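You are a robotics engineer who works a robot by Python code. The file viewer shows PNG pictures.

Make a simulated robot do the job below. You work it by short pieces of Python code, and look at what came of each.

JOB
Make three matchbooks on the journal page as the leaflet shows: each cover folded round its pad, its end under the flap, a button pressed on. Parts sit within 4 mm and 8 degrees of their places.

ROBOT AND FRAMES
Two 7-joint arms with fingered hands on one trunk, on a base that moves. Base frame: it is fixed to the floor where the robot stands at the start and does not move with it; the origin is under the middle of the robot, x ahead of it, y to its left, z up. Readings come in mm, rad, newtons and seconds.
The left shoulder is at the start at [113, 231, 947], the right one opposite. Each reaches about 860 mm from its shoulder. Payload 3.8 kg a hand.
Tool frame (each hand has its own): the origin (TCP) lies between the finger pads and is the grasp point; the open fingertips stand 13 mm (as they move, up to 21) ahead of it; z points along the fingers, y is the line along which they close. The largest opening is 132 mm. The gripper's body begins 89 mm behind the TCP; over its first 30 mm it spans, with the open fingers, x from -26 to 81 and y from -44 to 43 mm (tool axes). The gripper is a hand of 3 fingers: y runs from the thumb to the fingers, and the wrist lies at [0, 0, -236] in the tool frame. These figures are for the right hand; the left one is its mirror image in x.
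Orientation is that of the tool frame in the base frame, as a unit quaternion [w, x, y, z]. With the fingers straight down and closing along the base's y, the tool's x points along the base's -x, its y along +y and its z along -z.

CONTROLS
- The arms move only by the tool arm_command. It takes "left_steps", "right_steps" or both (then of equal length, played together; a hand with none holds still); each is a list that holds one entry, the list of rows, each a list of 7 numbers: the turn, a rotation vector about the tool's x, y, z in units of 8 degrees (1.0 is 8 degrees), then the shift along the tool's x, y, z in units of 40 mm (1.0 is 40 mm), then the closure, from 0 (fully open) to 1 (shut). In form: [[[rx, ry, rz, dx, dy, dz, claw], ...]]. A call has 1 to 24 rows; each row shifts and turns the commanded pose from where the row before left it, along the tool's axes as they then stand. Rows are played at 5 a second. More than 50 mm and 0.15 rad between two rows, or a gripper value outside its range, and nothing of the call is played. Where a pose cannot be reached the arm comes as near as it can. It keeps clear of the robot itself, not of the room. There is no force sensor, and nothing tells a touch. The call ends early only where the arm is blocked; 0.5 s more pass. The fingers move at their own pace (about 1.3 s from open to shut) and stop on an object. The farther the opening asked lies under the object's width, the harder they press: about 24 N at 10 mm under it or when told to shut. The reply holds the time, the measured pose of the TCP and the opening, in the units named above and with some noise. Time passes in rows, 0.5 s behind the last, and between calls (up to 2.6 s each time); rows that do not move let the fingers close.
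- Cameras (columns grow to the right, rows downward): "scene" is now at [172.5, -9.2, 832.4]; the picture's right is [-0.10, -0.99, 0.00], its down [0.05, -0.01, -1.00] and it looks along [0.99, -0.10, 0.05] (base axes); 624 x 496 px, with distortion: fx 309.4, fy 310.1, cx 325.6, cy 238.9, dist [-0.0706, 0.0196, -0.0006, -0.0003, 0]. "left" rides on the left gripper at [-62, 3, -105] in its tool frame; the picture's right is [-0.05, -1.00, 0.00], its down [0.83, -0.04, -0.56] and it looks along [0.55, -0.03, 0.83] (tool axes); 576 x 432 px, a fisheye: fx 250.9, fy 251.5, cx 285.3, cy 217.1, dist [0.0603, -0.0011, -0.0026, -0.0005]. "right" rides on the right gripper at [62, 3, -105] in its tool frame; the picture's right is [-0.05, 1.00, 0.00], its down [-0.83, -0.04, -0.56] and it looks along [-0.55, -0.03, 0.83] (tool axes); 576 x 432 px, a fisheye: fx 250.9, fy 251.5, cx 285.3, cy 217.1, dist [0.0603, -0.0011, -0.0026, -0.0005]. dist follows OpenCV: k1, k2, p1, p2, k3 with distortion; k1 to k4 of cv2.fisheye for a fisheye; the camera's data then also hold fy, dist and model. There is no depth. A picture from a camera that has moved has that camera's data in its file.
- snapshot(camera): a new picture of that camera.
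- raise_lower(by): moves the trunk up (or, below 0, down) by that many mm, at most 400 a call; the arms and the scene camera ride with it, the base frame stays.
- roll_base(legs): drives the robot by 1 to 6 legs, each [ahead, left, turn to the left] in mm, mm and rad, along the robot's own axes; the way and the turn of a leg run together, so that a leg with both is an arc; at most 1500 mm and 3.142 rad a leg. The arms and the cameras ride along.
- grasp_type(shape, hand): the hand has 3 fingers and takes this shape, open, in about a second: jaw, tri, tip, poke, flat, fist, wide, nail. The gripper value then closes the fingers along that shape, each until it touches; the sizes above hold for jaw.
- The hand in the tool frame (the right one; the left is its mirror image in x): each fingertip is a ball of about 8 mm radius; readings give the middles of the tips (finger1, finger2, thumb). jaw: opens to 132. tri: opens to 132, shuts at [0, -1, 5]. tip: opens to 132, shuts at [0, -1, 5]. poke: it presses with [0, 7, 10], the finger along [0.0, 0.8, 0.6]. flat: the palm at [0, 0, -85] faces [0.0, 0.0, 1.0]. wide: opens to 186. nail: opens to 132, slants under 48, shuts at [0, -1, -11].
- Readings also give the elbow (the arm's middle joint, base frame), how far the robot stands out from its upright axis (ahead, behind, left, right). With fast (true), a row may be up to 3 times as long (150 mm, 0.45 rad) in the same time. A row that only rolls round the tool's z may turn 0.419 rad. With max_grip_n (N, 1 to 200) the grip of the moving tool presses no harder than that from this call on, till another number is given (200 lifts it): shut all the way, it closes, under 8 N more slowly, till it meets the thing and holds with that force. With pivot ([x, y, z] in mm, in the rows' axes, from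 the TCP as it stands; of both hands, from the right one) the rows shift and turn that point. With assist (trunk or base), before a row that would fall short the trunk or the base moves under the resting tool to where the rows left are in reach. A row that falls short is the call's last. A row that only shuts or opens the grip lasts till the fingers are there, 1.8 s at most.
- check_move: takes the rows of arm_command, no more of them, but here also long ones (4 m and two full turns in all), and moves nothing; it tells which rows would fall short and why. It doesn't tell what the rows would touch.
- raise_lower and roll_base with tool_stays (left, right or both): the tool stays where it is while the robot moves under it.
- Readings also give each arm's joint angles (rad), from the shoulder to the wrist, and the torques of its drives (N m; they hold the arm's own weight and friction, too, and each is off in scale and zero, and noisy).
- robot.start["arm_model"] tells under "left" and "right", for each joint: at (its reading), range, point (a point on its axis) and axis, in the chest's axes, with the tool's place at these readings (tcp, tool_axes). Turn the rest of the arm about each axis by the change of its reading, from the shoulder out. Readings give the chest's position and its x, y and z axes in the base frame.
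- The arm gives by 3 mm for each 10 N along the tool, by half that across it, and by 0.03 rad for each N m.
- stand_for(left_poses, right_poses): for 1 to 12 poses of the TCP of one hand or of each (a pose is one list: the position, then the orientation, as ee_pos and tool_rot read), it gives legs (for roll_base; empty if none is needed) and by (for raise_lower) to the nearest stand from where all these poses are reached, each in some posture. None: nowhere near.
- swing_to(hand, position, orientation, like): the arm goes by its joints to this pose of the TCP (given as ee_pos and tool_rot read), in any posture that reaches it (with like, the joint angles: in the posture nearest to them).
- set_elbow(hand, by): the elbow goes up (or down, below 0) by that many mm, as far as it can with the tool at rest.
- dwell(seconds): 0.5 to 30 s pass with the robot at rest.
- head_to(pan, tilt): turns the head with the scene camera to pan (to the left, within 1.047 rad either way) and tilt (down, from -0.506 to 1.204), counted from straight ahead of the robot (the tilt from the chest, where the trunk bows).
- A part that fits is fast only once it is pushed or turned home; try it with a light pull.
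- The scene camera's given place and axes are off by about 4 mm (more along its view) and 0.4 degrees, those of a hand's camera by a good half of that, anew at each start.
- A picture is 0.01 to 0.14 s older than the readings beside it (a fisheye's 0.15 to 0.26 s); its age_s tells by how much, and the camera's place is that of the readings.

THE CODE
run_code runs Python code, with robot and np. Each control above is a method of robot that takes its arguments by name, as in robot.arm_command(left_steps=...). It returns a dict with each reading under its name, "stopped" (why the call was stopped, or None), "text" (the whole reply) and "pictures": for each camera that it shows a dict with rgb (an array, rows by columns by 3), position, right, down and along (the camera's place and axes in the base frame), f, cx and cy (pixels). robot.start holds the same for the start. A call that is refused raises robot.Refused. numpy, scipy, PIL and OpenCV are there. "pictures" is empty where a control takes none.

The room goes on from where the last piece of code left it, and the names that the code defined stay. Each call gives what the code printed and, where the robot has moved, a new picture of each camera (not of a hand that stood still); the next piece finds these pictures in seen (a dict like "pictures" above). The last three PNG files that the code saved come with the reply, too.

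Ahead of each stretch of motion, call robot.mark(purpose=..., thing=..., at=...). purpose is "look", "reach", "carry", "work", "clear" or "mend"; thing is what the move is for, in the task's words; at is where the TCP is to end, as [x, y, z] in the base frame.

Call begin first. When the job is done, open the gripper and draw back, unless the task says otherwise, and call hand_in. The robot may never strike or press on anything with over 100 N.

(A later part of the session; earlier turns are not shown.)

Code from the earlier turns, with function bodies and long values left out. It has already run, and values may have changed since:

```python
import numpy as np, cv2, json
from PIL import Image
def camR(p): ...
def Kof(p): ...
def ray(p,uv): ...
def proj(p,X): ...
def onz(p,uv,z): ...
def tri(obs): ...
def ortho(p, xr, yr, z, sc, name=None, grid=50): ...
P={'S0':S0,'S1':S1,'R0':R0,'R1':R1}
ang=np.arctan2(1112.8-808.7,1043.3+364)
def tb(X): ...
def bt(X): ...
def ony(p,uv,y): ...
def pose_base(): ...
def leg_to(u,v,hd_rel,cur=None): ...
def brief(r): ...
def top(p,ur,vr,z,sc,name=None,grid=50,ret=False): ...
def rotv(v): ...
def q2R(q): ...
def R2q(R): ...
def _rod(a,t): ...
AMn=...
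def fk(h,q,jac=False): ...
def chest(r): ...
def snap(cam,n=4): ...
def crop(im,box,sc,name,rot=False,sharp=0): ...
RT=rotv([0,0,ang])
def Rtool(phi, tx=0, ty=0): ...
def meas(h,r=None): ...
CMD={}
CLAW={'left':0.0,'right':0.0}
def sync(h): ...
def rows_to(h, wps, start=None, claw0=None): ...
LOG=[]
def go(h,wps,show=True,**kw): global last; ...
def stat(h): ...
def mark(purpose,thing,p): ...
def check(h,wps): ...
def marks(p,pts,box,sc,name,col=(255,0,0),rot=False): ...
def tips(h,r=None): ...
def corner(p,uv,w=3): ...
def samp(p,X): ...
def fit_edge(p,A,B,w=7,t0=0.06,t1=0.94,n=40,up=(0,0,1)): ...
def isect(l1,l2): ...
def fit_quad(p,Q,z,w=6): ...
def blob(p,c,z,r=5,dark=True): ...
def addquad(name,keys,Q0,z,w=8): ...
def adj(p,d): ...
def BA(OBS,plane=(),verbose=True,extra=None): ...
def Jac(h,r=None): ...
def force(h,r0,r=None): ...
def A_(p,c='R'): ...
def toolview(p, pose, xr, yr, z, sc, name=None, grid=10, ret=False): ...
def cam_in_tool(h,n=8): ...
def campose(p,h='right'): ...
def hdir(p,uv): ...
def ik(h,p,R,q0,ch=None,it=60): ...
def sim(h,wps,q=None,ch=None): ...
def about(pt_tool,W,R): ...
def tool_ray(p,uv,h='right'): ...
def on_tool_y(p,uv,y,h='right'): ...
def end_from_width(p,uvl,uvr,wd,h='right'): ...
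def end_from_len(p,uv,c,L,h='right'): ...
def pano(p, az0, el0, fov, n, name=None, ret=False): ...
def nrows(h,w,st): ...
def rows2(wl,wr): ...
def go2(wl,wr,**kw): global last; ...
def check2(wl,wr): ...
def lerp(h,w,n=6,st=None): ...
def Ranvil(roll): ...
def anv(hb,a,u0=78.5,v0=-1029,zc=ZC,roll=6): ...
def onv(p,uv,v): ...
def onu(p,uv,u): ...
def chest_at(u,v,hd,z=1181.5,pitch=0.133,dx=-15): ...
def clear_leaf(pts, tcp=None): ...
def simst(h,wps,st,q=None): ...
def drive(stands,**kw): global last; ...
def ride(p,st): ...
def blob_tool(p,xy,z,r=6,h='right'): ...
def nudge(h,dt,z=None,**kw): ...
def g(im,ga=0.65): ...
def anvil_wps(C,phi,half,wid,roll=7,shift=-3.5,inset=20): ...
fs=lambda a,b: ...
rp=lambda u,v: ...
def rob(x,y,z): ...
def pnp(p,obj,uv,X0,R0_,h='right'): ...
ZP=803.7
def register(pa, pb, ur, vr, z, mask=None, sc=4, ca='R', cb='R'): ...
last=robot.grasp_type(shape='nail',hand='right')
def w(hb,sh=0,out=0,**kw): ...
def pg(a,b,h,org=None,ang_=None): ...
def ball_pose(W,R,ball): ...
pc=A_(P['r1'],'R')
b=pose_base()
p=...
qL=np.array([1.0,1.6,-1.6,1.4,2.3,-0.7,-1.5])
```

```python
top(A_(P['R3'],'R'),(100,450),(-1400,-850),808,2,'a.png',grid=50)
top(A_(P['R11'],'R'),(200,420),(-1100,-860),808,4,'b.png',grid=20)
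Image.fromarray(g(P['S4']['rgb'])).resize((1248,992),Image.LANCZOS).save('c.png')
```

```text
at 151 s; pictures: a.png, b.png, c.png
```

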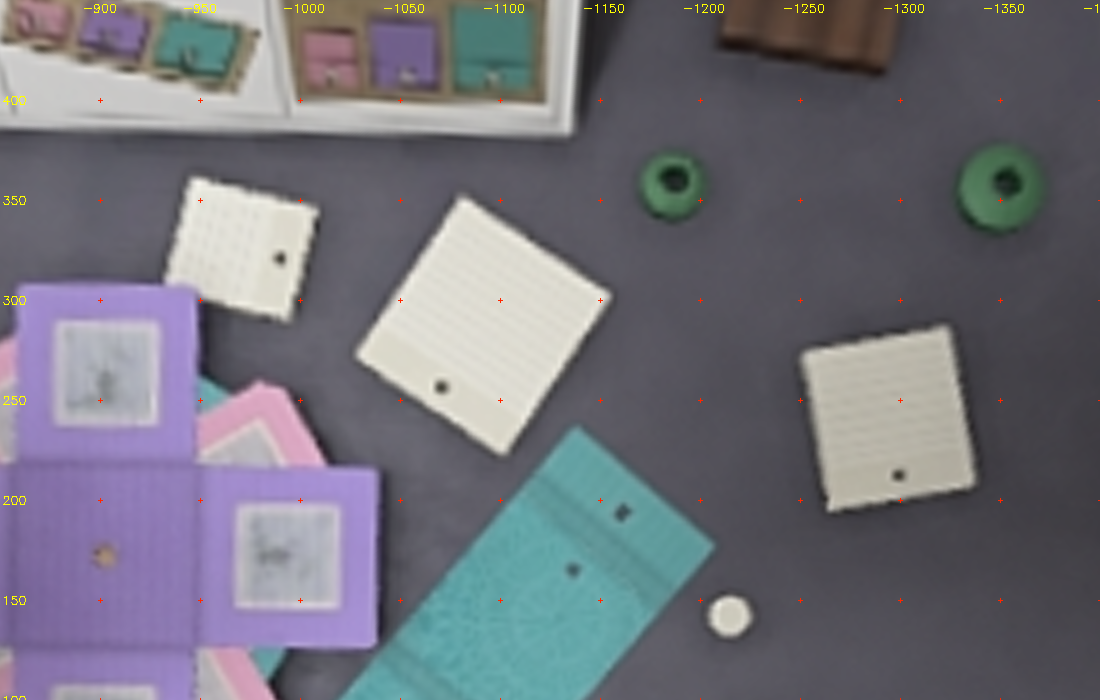

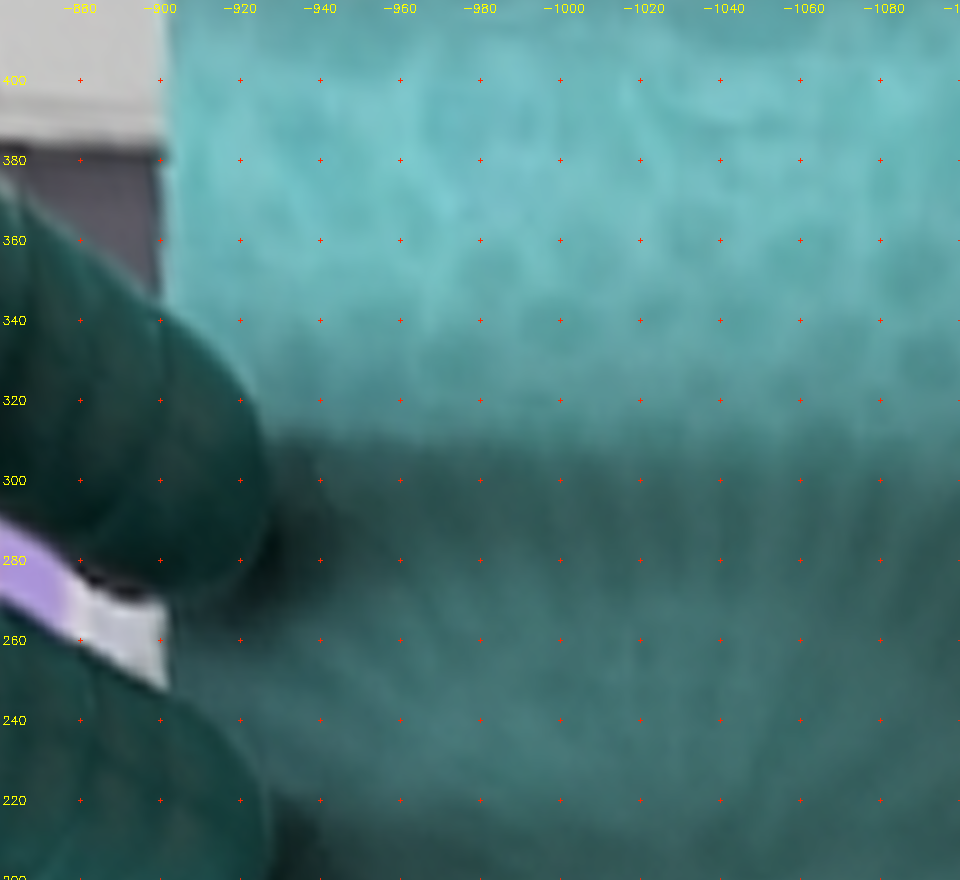

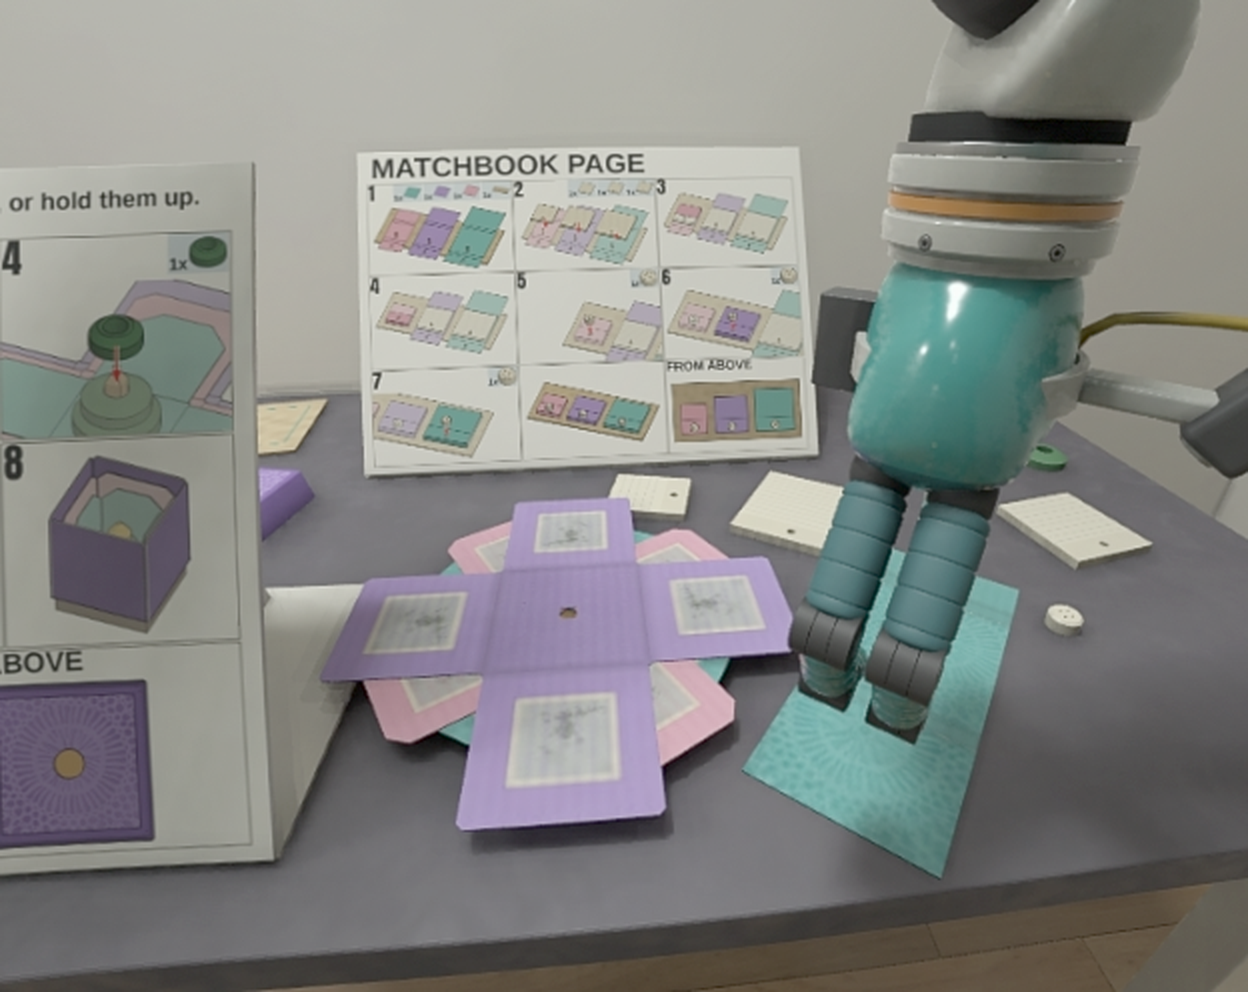

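```python
def unride(p,R,st):
    # pose now, such that after driving to stand st it is (p,R)
    b=pose_base(); Rz=rotv([0,0,(b[2]-ang)-np.radians(st[2])])
    return dict(p=np.r_[tb(b[:2]),0]+Rz@(np.array(p,float)-np.r_[st[0],st[1],0]),R=Rz@R)
ST=(-215,-1170,-5)
cl=unride([322,-975,1115],Rtool(-13),ST); cr=unride([250,-1290,1115],Rtool(100),ST)
print(cl['p'].round(),cr['p'].round())
p,R=CMD['right']; 
r1=dict(p=p+[4,0,70],R=R); 
wr=[r1]+lerp('right',cr,4,(r1['p'],R))
pl,Rl=CMD['left']
wl=lerp('left',cl,5)
wl[0]['p']=pl+[-20,40,45]
b=pose_base(); st0=(*tb(b[:2]),np.degrees(b[2]-ang))
simst('right',wr,st0); simst('left',wl,st0)
wl=[dict(w,c=0.42*(i+1)/5+0.1*(4-i)/5) for i,w in enumerate(wl)]
print(check2(wl,wr))
```

```text
[  13.  306. 1115.] [ 210.   50. 1115.]
[ 445. -487.  910.] q [ 1.1   2.09 -1.7   1.6   2.39 -0.91 -1.52] e 0.0 elbow [ 209. -612. 1301.] wrist [ 452. -548. 1139.] sh [  10. -383. 1187.] leaf 198
[ 386. -353.  962.] q [ 1.15  2.08 -1.37  1.99  2.02 -1.03 -1.06] e 0.2 elbow [ 213. -605. 1306.] wrist [ 397. -398. 1193.] sh [  10. -383. 1188.] leaf 194
[ 328. -219. 1013.] q [ 1.29  1.76 -1.1   2.11  1.86 -1.35 -0.7 ] e 0.1 elbow [ 280. -541. 1271.] wrist [ 338. -248. 1247.] sh [  11. -381. 1190.] leaf 172
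[ 269.  -84. 1064.] q [ 1.54  1.25 -1.04  1.94  1.8  -1.66 -0.54] e 0.1 elbow [ 330. -388. 1248.] wrist [ 276.  -99. 1300.] sh [  11. -379. 1195.] leaf 158
[ 210.   50. 1115.] q [ 1.79  0.77 -1.1   1.49  1.76 -1.82 -0.69] e 0.1 elbow [ 287. -228. 1272.] wrist [ 210.   50. 1351.] sh [  10. -378. 1200.] leaf 184
[221. -53. 999.] q [ 1.06  0.51 -0.91  1.67 -1.29  0.73 -2.31] e 0.0 elbow [-204.  204. 1028.] wrist [  80.  122. 1072.] sh [-332.  -47. 1186.] leaf 375
[ 150.   66. 1018.] q [ 1.18  0.82 -0.87  1.72 -1.2   1.04 -2.29] e 0.0 elbow [-259.  258. 1106.] wrist [  32.  217. 1157.] sh [-331.  -47. 1188.] leaf 492
[ 104.  146. 1051.] q [ 1.37  0.96 -0.9   1.64 -1.19  1.35 -2.28] e 0.0 elbow [-271.  271. 1175.] wrist [  21.  257. 1242.] sh [-329.  -47. 1192.] leaf 566
[  59.  226. 1083.] q [ 1.55  1.02 -0.98  1.52 -1.26  1.63 -2.37] e 0.0 elbow [-272.  271. 1228.] wrist [  15.  285. 1308.] sh [-328.  -47. 1195.] leaf 600
[  13.  306. 1115.] q [ 1.69  1.05 -1.08  1.39 -1.43  1.85 -2.53] e 0.0 elbow [-270.  264. 1265.] wrist [  13.  306. 1351.] sh [-327.  -47. 1198.] leaf 601
19 rows
every row is in reach
left fingertips at the last pose, as now bent (base frame): [[808.0, 708.0, 1109.0], [791.0, 724.0, 1110.0], [712.0, 612.0, 1111.0]]
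right fingertips at the last pose, as now bent (base frame): [[930.0, 468.0, 1109.0], [937.0, 490.0, 1109.0], [1076.0, 435.0, 1111.0]]
at 151 s; pictures: scene
```

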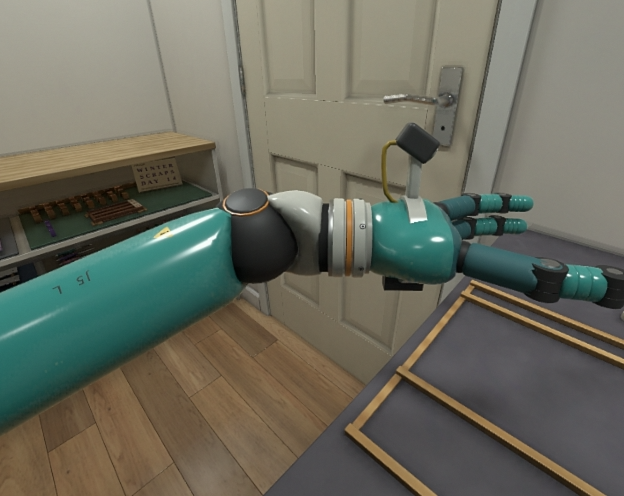

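```python
cr=dict(p=np.array([315,-200,1115.]),R=cr['R'])
wr=[r1]+lerp('right',cr,3,(r1['p'],R))
wl=[dict(p=pl+(np.array([130,100,1040.])-pl)*(i+1)/4,R=Rl) for i in range(4)]
simst('right',wr,st0); simst('left',wl,st0)
print(check2(wl,wr))
mark('clear','journal page',cr['p'])
go2(wl,wr)
mark('reach','small pad',cl['p'])
try:
    last=robot.swing_to(hand='left',position=[float(x) for x in bt(cl['p'])],orientation=[float(x) for x in R2q(RT@cl['R'])],like=[1.95,0.95,-1.55,1.35,1.95,-1.63,0.57]); LOG.append(last)
    CMD['left']=(cl['p'],cl['R']); print(last['stopped']); stat('left')
except robot.Refused as e: print(e)
```

```text
[ 445. -487.  910.] q [ 1.1   2.09 -1.7   1.6   2.39 -0.91 -1.52] e 0.0 elbow [ 209. -612. 1301.] wrist [ 452. -548. 1139.] sh [  10. -383. 1187.] leaf 198
[ 401. -391.  979.] q [ 1.17  2.13 -1.39  1.91  2.08 -1.1  -1.27] e 0.0 elbow [ 199. -614. 1313.] wrist [ 413. -432. 1211.] sh [  10. -382. 1188.] leaf 205
[ 358. -296. 1047.] q [ 1.28  1.96 -1.1   2.05  1.97 -1.42 -1.1 ] e 0.0 elbow [ 238. -584. 1298.] wrist [ 367. -315. 1282.] sh [  11. -381. 1190.] leaf 189
[ 315. -200. 1115.] q [ 1.49  1.58 -0.91  1.99  1.93 -1.8  -1.  ] e 0.0 elbow [ 304. -489. 1275.] wrist [ 315. -200. 1351.] sh [  11. -379. 1194.] leaf 173
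[213. -45. 976.] q [ 0.76  0.36 -0.7   1.55 -1.08  0.8  -2.77] e 0.0 elbow [-236.  144.  942.] wrist [ 61. 136. 975.] sh [-336.  -50. 1182.] leaf 386
[185.   3. 997.] q [ 0.75  0.47 -0.63  1.6  -1.01  0.88 -2.74] e 0.0 elbow [-262.  168.  954.] wrist [ 33. 184. 997.] sh [-337.  -50. 1182.] leaf 434
[ 158.   52. 1018.] q [ 0.74  0.56 -0.54  1.61 -0.94  0.97 -2.74] e 0.0 elbow [-286.  187.  968.] wrist [   6.  233. 1018.] sh [-337.  -50. 1182.] leaf 486
[ 130.  100. 1040.] q [ 0.74  0.65 -0.46  1.58 -0.86  1.08 -2.74] e 0.0 elbow [-305.  204.  984.] wrist [ -22.  281. 1040.] sh [-337.  -50. 1182.] leaf 539
11 rows
every row is in reach
left fingertips at the last pose, as now bent (base frame): [[961.0, 539.0, 1045.0], [959.0, 538.0, 1021.0], [876.0, 432.0, 1048.0]]
right fingertips at the last pose, as now bent (base frame): [[1086.0, 245.0, 1108.0], [1093.0, 268.0, 1108.0], [1232.0, 213.0, 1110.0]]
t 154.1 left tcp [ 129.5   99.9 1041.8] err [-0.5 -0.1  1.8] roterr [-0.1  0.1  0. ] open 118.2 tips [[-11.8, 67.1, 6.6], [12.0, 66.7, 5.3], [0.6, -68.9, 4.6]] 
   q [0.737, 0.649, -0.438, 1.581, -0.866, 1.096, -2.728] tau [12.57, 5.29, 5.53, 3.33, 0.75, -0.32, -0.14] elbow [-306.  200.  980.] chest [-186. -248. 1182.]
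t 154.1 right tcp [ 315.2 -200.8 1114.2] err [ 0.2 -0.8 -0.8] roterr [-0.  -0.  -0.1] open 132.1 tips [[12.5, 74.6, 6.9], [-11.9, 74.2, 5.9], [0.9, -74.9, 3.7]] 
   q [1.576, 1.59, -1.028, 1.995, 1.939, -1.758, -1.005] tau [9.08, 3.4, 6.48, -0.21, -0.11, 0.07, 0.04] elbow [ 304. -493. 1287.] chest [-186. -248. 1182.]
None
t 159.5 left tcp [  14.9  305.6 1114.6] err [ 1.7 -0.4 -0.4] roterr [ 0.  -0.2 -0.2] open 118.2 tips [[-11.8, 67.1, 6.6], [12.0, 66.7, 5.3], [0.6, -68.9, 4.6]] 
   q [1.936, 1.112, -1.499, 1.398, 1.929, -1.644, 0.548] tau [14.12, 3.46, 6.33, -1.82, -0.05, -0.02, -0.1] elbow [-280.  250. 1320.] chest [-186. -246. 1181.]
at 160 s; pictures: scene, right, left
```

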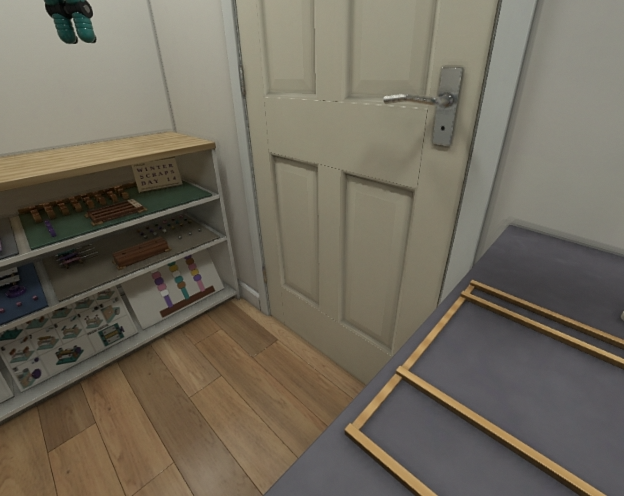

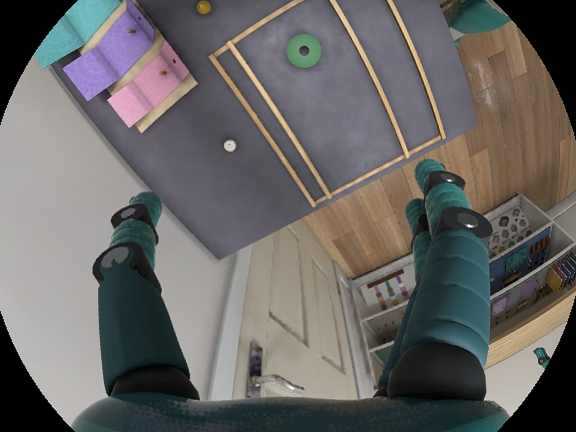

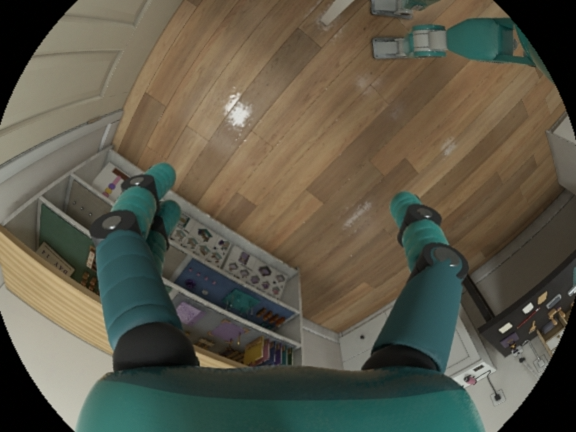

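```python
P['r2']=snap('right',3)
mark('reach','small and medium pads',[322,-975,1115])
drive([(-245,-420,-5),ST])
stat('left'); stat('right')
P['l2']=snap('left'); P['r3']=snap('right'); P['s2']=snap('scene')
top(A_(P['l2'],'L'),(220,420),(-1160,-880),808.4,4,'a.png',grid=20)
top(A_(P['r3'],'R'),(100,420),(-1420,-1140),808.4,3,'b.png',grid=20)
```

```text
t 168.9 stopped None base uv [ -208.6 -1163.7] hd -5.2 chest z 1181.6 out [599.0, 280.0, 487.0, 593.0]
  left tcp [ 329.1 -968.2 1114.9] open 118.2 jaw q [1.934, 1.11, -1.499, 1.396, 1.93, -1.648, 0.552] elbow [  98. -781. 1321.]
  right tcp [  133.4 -1523.   1112.3] open 132.1 nail q [1.578, 1.592, -1.026, 1.997, 1.941, -1.758, -1.004] elbow [ -101. -1699.  1284.]
t 168.9 left tcp [ 329.1 -968.2 1114.9] err [0. 0. 0.] roterr [0. 0. 0.] open 118.2 tips [[-11.8, 67.1, 6.6], [12.0, 66.7, 5.3], [0.6, -68.9, 4.6]] 
   q [1.934, 1.11, -1.499, 1.396, 1.93, -1.648, 0.552] tau [14.53, 3.73, 6.79, -2.25, 0.02, 0.05, -0.03] elbow [  98. -781. 1321.] chest [ -223. -1167.  1182.]
t 168.9 right tcp [  133.4 -1523.   1112.3] err [0. 0. 0.] roterr [0. 0. 0.] open 132.1 tips [[12.5, 74.6, 6.9], [-11.9, 74.2, 5.9], [0.9, -74.9, 3.7]] 
   q [1.578, 1.592, -1.026, 1.997, 1.941, -1.758, -1.004] tau [9.55, 2.98, 6.34, -0.43, -0.2, 0.01, 0.09] elbow [ -101. -1699.  1284.] chest [ -223. -1167.  1182.]
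at 169 s; pictures: scene, right, left, a.png, b.png
```

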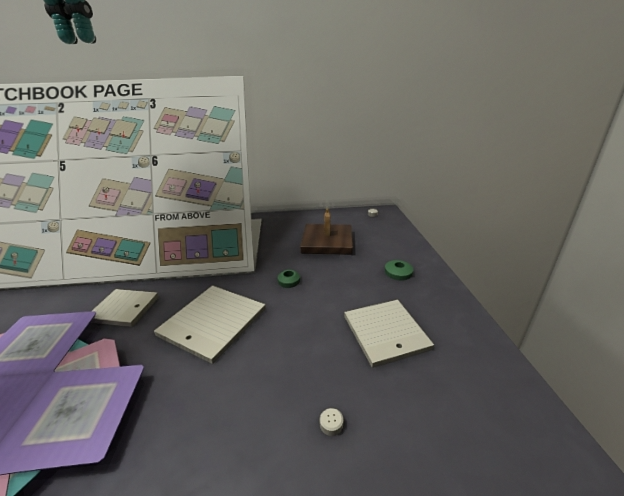

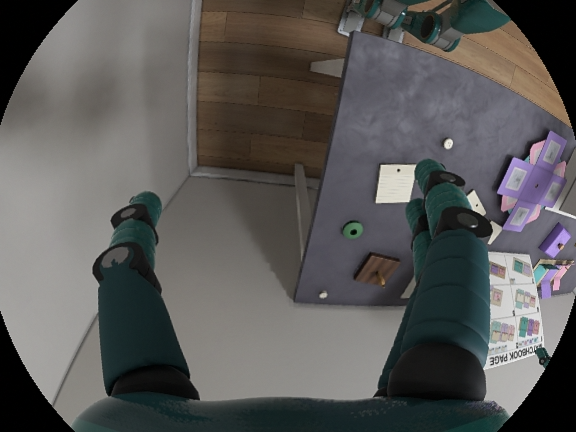

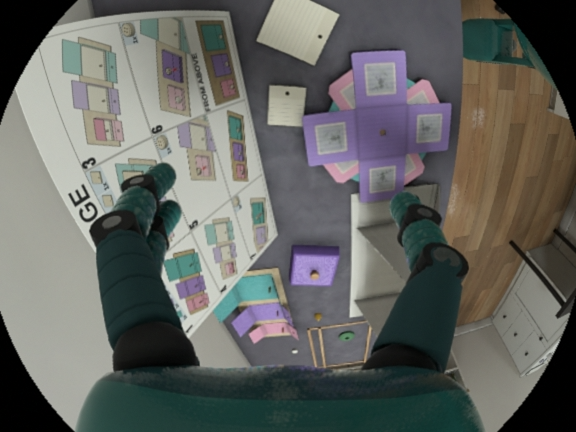

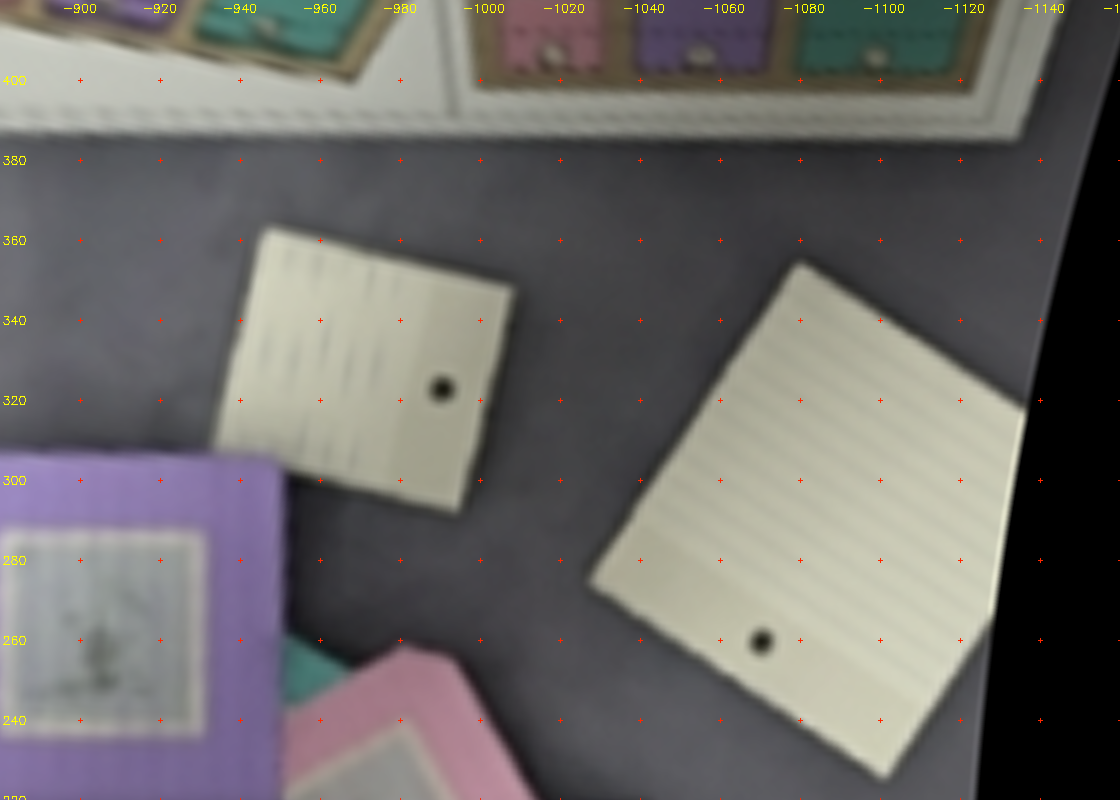

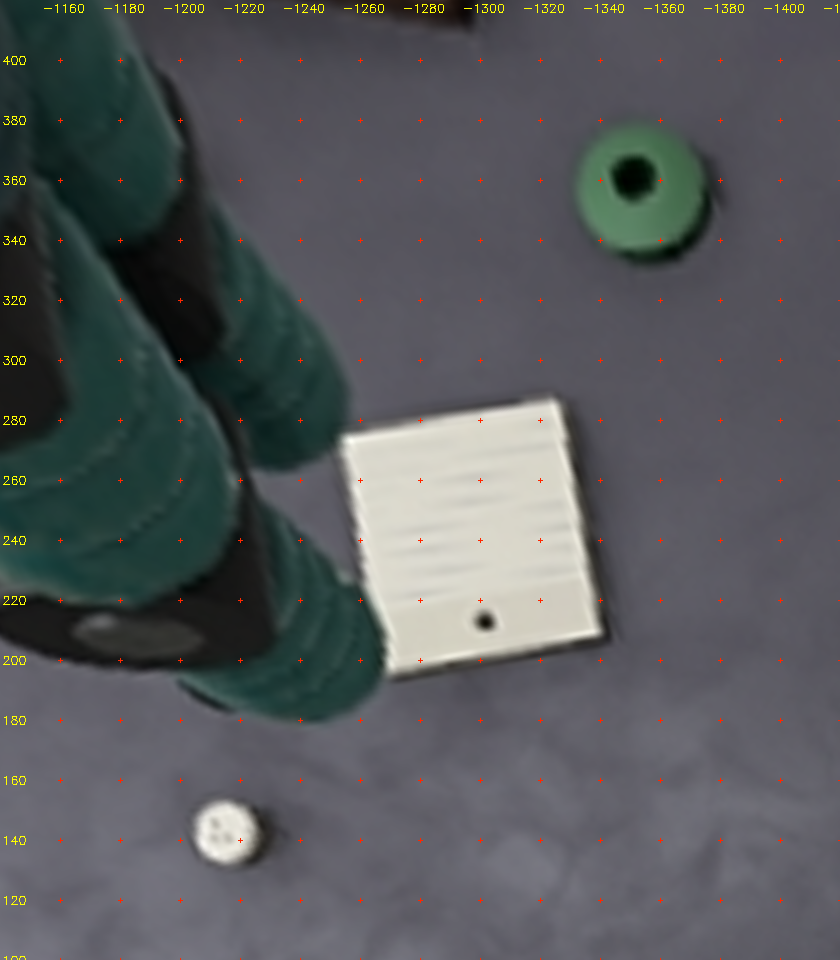

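```python
pl_=A_(P['l2'],'L'); ps_=A_(P['s2'],'S')
uvl=proj(pl_,bt([305.5,-951,808.4]))
X,res=tri([(pl_,uvl),(ps_,np.array([95.,312.5]))]); print(tb(X),res)
cS=np.array([327.8,-970.8]); dS=np.array([np.cos(np.radians(-103.6)),np.sin(np.radians(-103.6))])
gS=cS+8*dS
cM=np.array([241.5,-1295.]); dM=np.array([np.cos(np.radians(190.3)),np.sin(np.radians(190.3))]); gM=cM-4*dM
mark('reach','small and medium pads',np.r_[gM,870])
last=robot.grasp_type(shape='jaw',hand='right'); CLAW['right']=0
wl=[dict(p=np.r_[gS,870],R=Rtool(-13.6),c=1-70/132)]
wr=[dict(p=np.r_[gM,870],R=Rtool(100.3),c=1-95/132)]
print(check2(wl,wr))
go2(wl,wr)
P['l3']=snap('left'); P['r4']=snap('right')
toolview(A_(P['l3'],'L'),campose(P['l3'],'left'),(-70,70),(-80,80),campose(P['l3'],'left')[0][2]-808.4,6,'a.png',grid=10)
toolview(A_(P['r4'],'R'),campose(P['r4'],'right'),(-70,70),(-80,80),campose(P['r4'],'right')[0][2]-808.4,6,'b.png',grid=10)
```

```text
[ 304.812 -950.77   815.175] [array([0.7, 0.9]), array([ 1.7, -0.4])]
9 rows
every row is in reach
left fingertips at the last pose, as now bent (base frame): [[1401.0, -536.0, 864.0], [1401.0, -512.0, 865.0], [1265.0, -521.0, 866.0]]
right fingertips at the last pose, as now bent (base frame): [[1282.0, -786.0, 865.0], [1304.0, -776.0, 865.0], [1351.0, -919.0, 867.0]]
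t 172.0 left tcp [ 325.1 -977.5  869.6] err [-0.8  1.1 -0.4] roterr [0.  0.2 0.3] open 74.1 tips [[-11.9, 44.0, 5.5], [11.8, 43.9, 5.2], [0.2, -45.8, 3.7]] 
   q [1.566, 0.997, -1.621, 1.497, 1.684, -1.208, 0.651] tau [14.25, 5.17, 6.7, -1.43, -0.02, 0.14, -0.07] elbow [ 126. -780. 1208.] chest [ -222. -1167.  1181.]
t 172.0 right tcp [  245.5 -1295.3   872.1] err [ 0.  -1.   2.1] roterr [-0.   0.  -0.2] open 93.1 tips [[11.8, 52.2, 6.5], [-12.1, 52.0, 6.1], [0.0, -53.0, 5.1]] 
   q [1.429, 0.731, -1.312, 1.639, 1.44, -1.449, -0.635] tau [15.58, 3.67, 6.97, 2.1, -0.28, 0.05, 0.08] elbow [   88. -1544.  1151.] chest [ -222. -1167.  1181.]
at 172 s; pictures: scene, right, left, a.png, b.png
```

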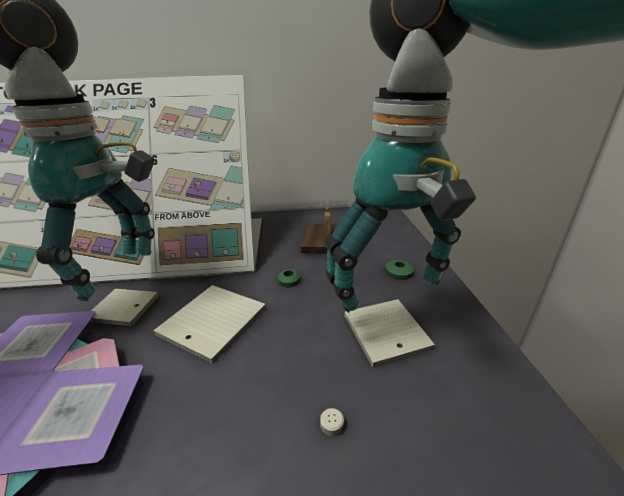

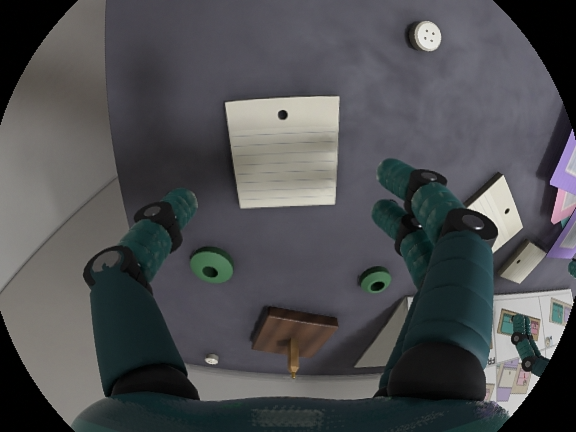

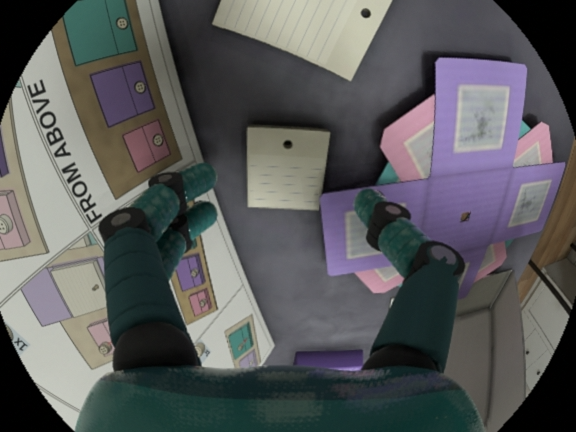

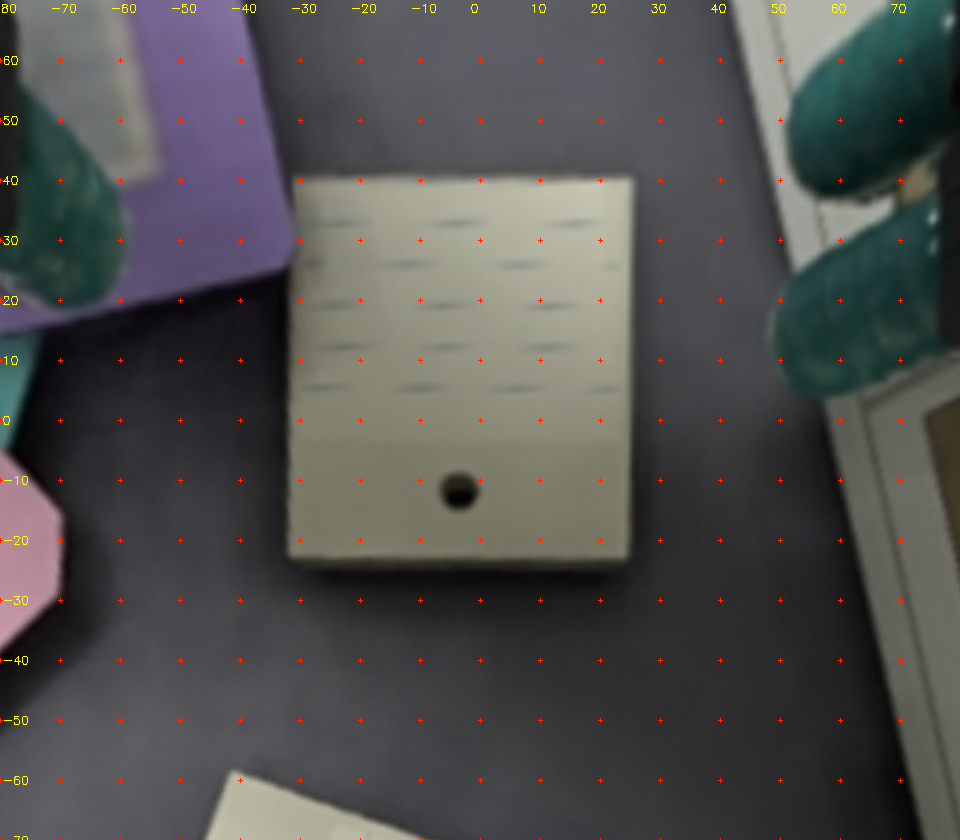

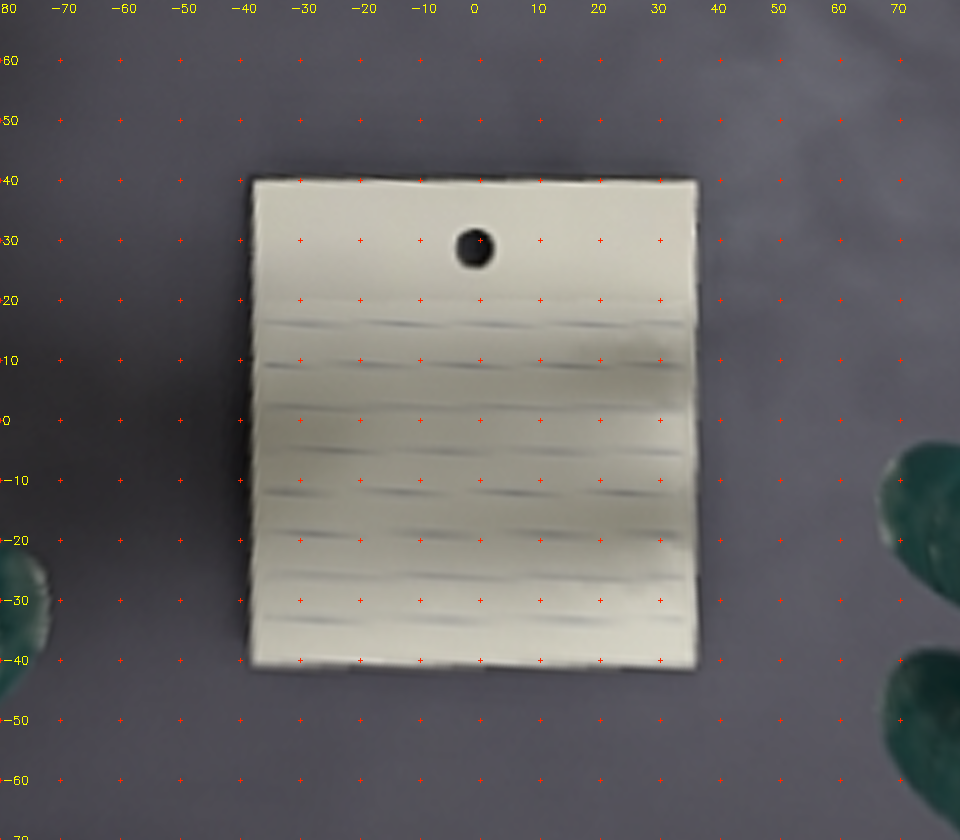

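```python
for h,k,c in(('left','l3','L'),('right','r4','R')):
    pc=A_(P[k],c); P0,R0_=campose(P[k],h); T=P0+np.array(last[h+'_fingertips'])@R0_.T
    marks(pc,T,(100,130,476,280),3,'a.png' if h=='left' else 'b.png')
r_free=last
wl=[nudge('left',(1,-3.0),835),nudge('left',(1,-3.0),817,n=2)]
wr=[nudge('right',(-4,0),835),nudge('right',(-4,0),817,n=2)]
go2(wl,wr)
print(force('left',r_free),force('right',r_free)); print(tips('left'),tips('right'))
r_free2=last
```

```text
t 173.0 left tcp [ 323.  -975.2  817. ] err [-0.2  1.7  0. ] roterr [-0.   0.   0.3] open 70.2 tips [[-11.9, 44.0, 5.5], [12.7, 43.0, 5.2], [-0.1, -44.2, 3.8]] 
   q [1.491, 0.942, -1.66, 1.443, 1.641, -1.117, 0.646] tau [14.9, 6.0, 6.41, -0.33, -0.02, 0.07, 0.01] elbow [ 129. -789. 1183.] chest [ -222. -1167.  1181.]
t 173.0 right tcp [  249.6 -1295.    818.7] err [ 0.2 -1.5  1.7] roterr [ 0.1 -0.  -0.1] open 93.9 tips [[11.8, 54.7, 4.9], [-11.4, 57.0, 4.8], [0.0, -55.6, 4.1]] 
   q [1.356, 0.675, -1.353, 1.553, 1.365, -1.372, -0.67] tau [15.59, 4.06, 7.07, 2.76, -0.25, 0.02, 0.13] elbow [   88. -1537.  1118.] chest [ -222. -1167.  1181.]
[ 0.794 -0.037 -0.565] [ 0.464 -0.042 -0.748]
[[ 363.079 -996.947  811.5  ]
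 [ 367.777 -972.779  811.8  ]
 [ 279.975 -965.132  813.2  ]] [[  228.322 -1243.272   813.903]
 [  250.75  -1236.908   814.016]
 [  259.429 -1349.752   814.491]]
at 173 s; pictures: scene, right, left, a.png, b.png
```

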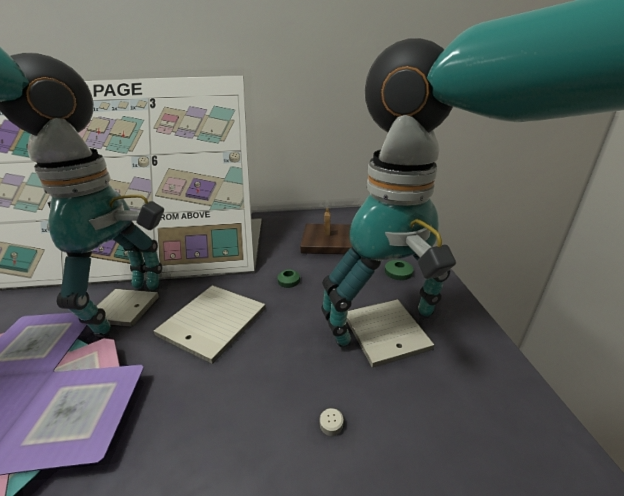

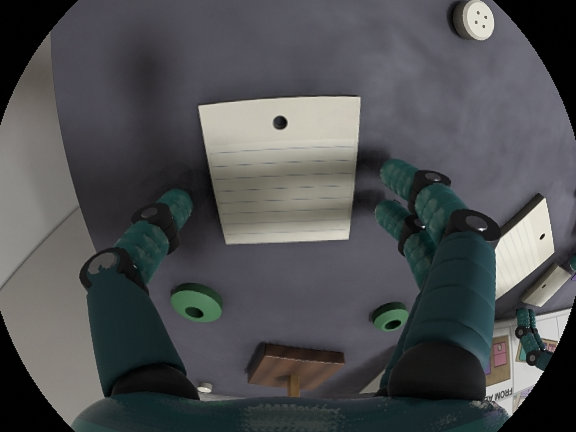

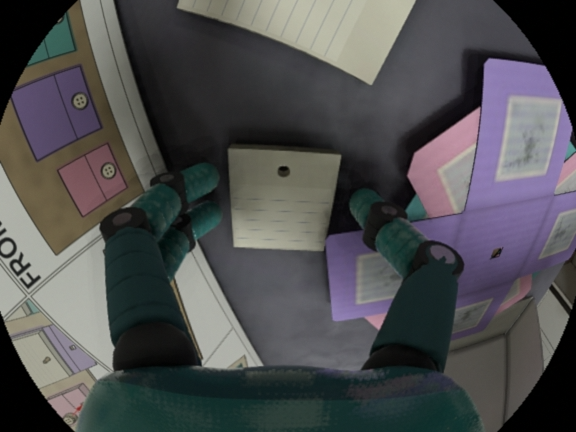

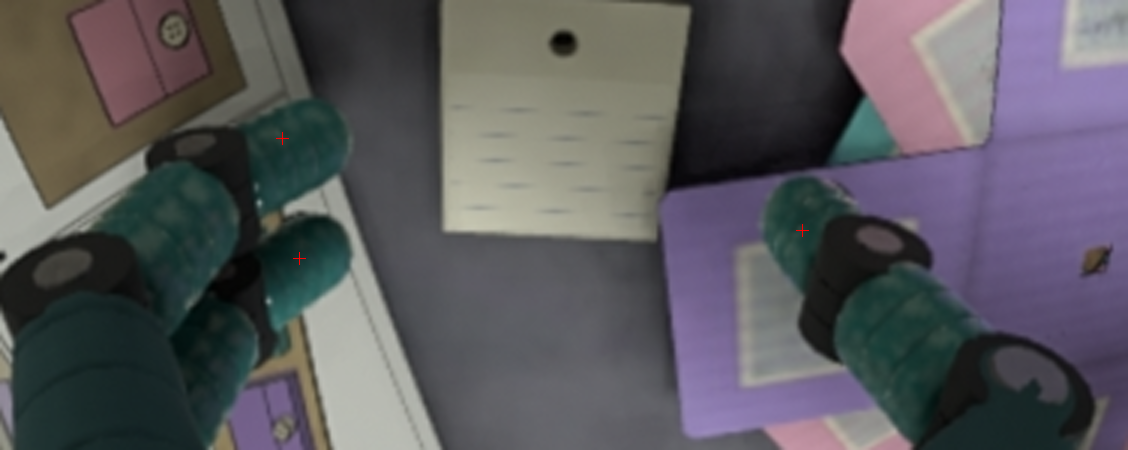

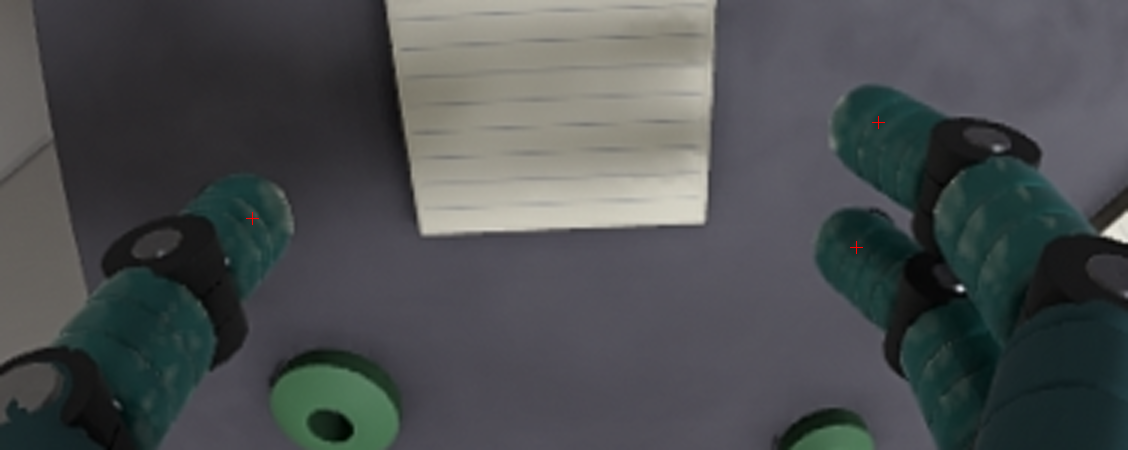

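```python
go2([nudge('left',(0,0.5),813.8,n=1)],[nudge('right',(0,0),812.3,n=1)])
print(force('left',r_free2),force('right',r_free2)); print(tips('left'),tips('right'))
```

```text
t 173.5 left tcp [ 324.4 -976.2  814.4] err [0.7 0.8 0.6] roterr [-0.   0.   0.3] open 69.8 tips [[-11.9, 44.0, 5.5], [12.7, 43.0, 5.2], [-0.1, -44.2, 3.8]] 
   q [1.485, 0.937, -1.66, 1.435, 1.639, -1.114, 0.644] tau [14.38, 5.01, 6.12, -0.93, 0.01, 0.13, -0.11] elbow [ 131. -788. 1179.] chest [ -223. -1167.  1182.]
t 173.5 right tcp [  249.2 -1294.3   814. ] err [-0.1 -0.8  1.7] roterr [ 0.1 -0.  -0.2] open 93.9 tips [[11.8, 54.7, 4.9], [-11.4, 57.0, 4.8], [0.0, -55.6, 4.1]] 
   q [1.347, 0.67, -1.356, 1.546, 1.358, -1.367, -0.672] tau [15.17, 4.24, 6.84, 2.75, -0.14, 0.05, 0.05] elbow [   88. -1535.  1115.] chest [ -223. -1167.  1182.]
[-0.431  0.157  1.54 ] [ 0.271 -0.179  0.704]
[[ 364.495 -997.969  808.9  ]
 [ 369.193 -973.801  809.2  ]
 [ 281.391 -966.154  810.6  ]] [[  228.062 -1242.538   809.203]
 [  250.503 -1236.218   809.316]
 [  258.96  -1349.079   809.791]]
at 174 s; pictures: scene, right
```

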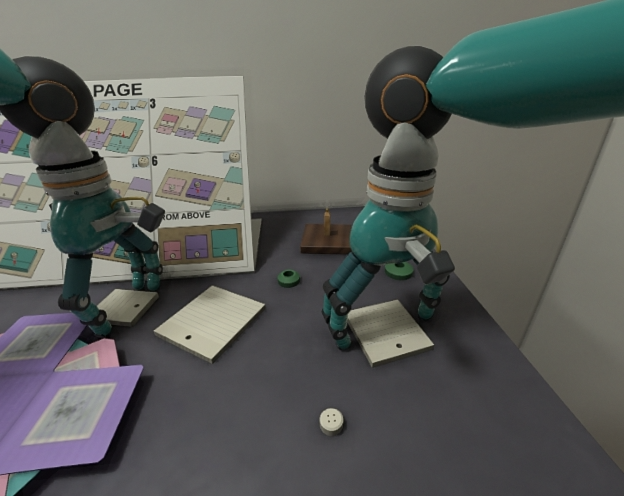

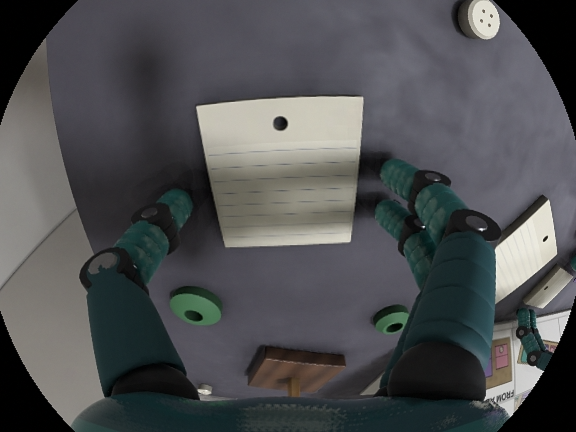

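```python
mark('work','grip the pads',CMD['right'][0])
go2([dict(c=1-46/132,n=1),dict(n=1)],[dict(c=1-63/132,n=1),dict(n=1)],max_grip_n=8)
print(force('left',r_free2),force('right',r_free2)); print(tips('left'),tips('right'))
P['l4']=snap('left'); P['r5']=snap('right'); P['s3']=snap('scene')
crop(g(P['s3']['rgb']),(40,250,200,370),6,'a.png'); crop(g(P['s3']['rgb']),(310,260,470,380),6,'b.png')
```

```text
t 174.9 left tcp [ 324.4 -976.1  814.6] err [0.7 0.9 0.8] roterr [-0.   0.   0.3] open 52.7 tips [[-12.0, 35.0, 5.7], [11.9, 34.9, 5.0], [0.1, -34.9, 4.3]] 
   q [1.485, 0.937, -1.66, 1.435, 1.639, -1.114, 0.642] tau [14.27, 5.55, 5.39, 0.11, 0.3, -0.2, -0.07] elbow [ 131. -788. 1179.] chest [ -223. -1167.  1182.]
t 174.9 right tcp [  248.7 -1292.5   813.3] err [-0.7  1.1  1. ] roterr [ 0.2 -0.  -0.2] open 69.4 tips [[11.7, 39.9, 4.8], [-11.8, 39.6, 5.0], [-0.7, -46.5, 3.7]] 
   q [1.347, 0.67, -1.354, 1.548, 1.36, -1.365, -0.672] tau [14.51, 3.82, 5.34, 1.99, -0.45, -0.41, 0.15] elbow [   89. -1536.  1116.] chest [ -223. -1167.  1182.]
[ 1.781 -0.116  1.264] [0.077 1.827 3.579]
[[ 355.736 -995.894  808.9  ]
 [ 361.148 -972.614  809.6  ]
 [ 290.508 -968.006  810.3  ]] [[  230.227 -1255.232   808.648]
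 [  253.417 -1251.419   808.465]
 [  257.538 -1338.138   809.418]]
at 175 s; pictures: scene, right, left, a.png, b.png
```

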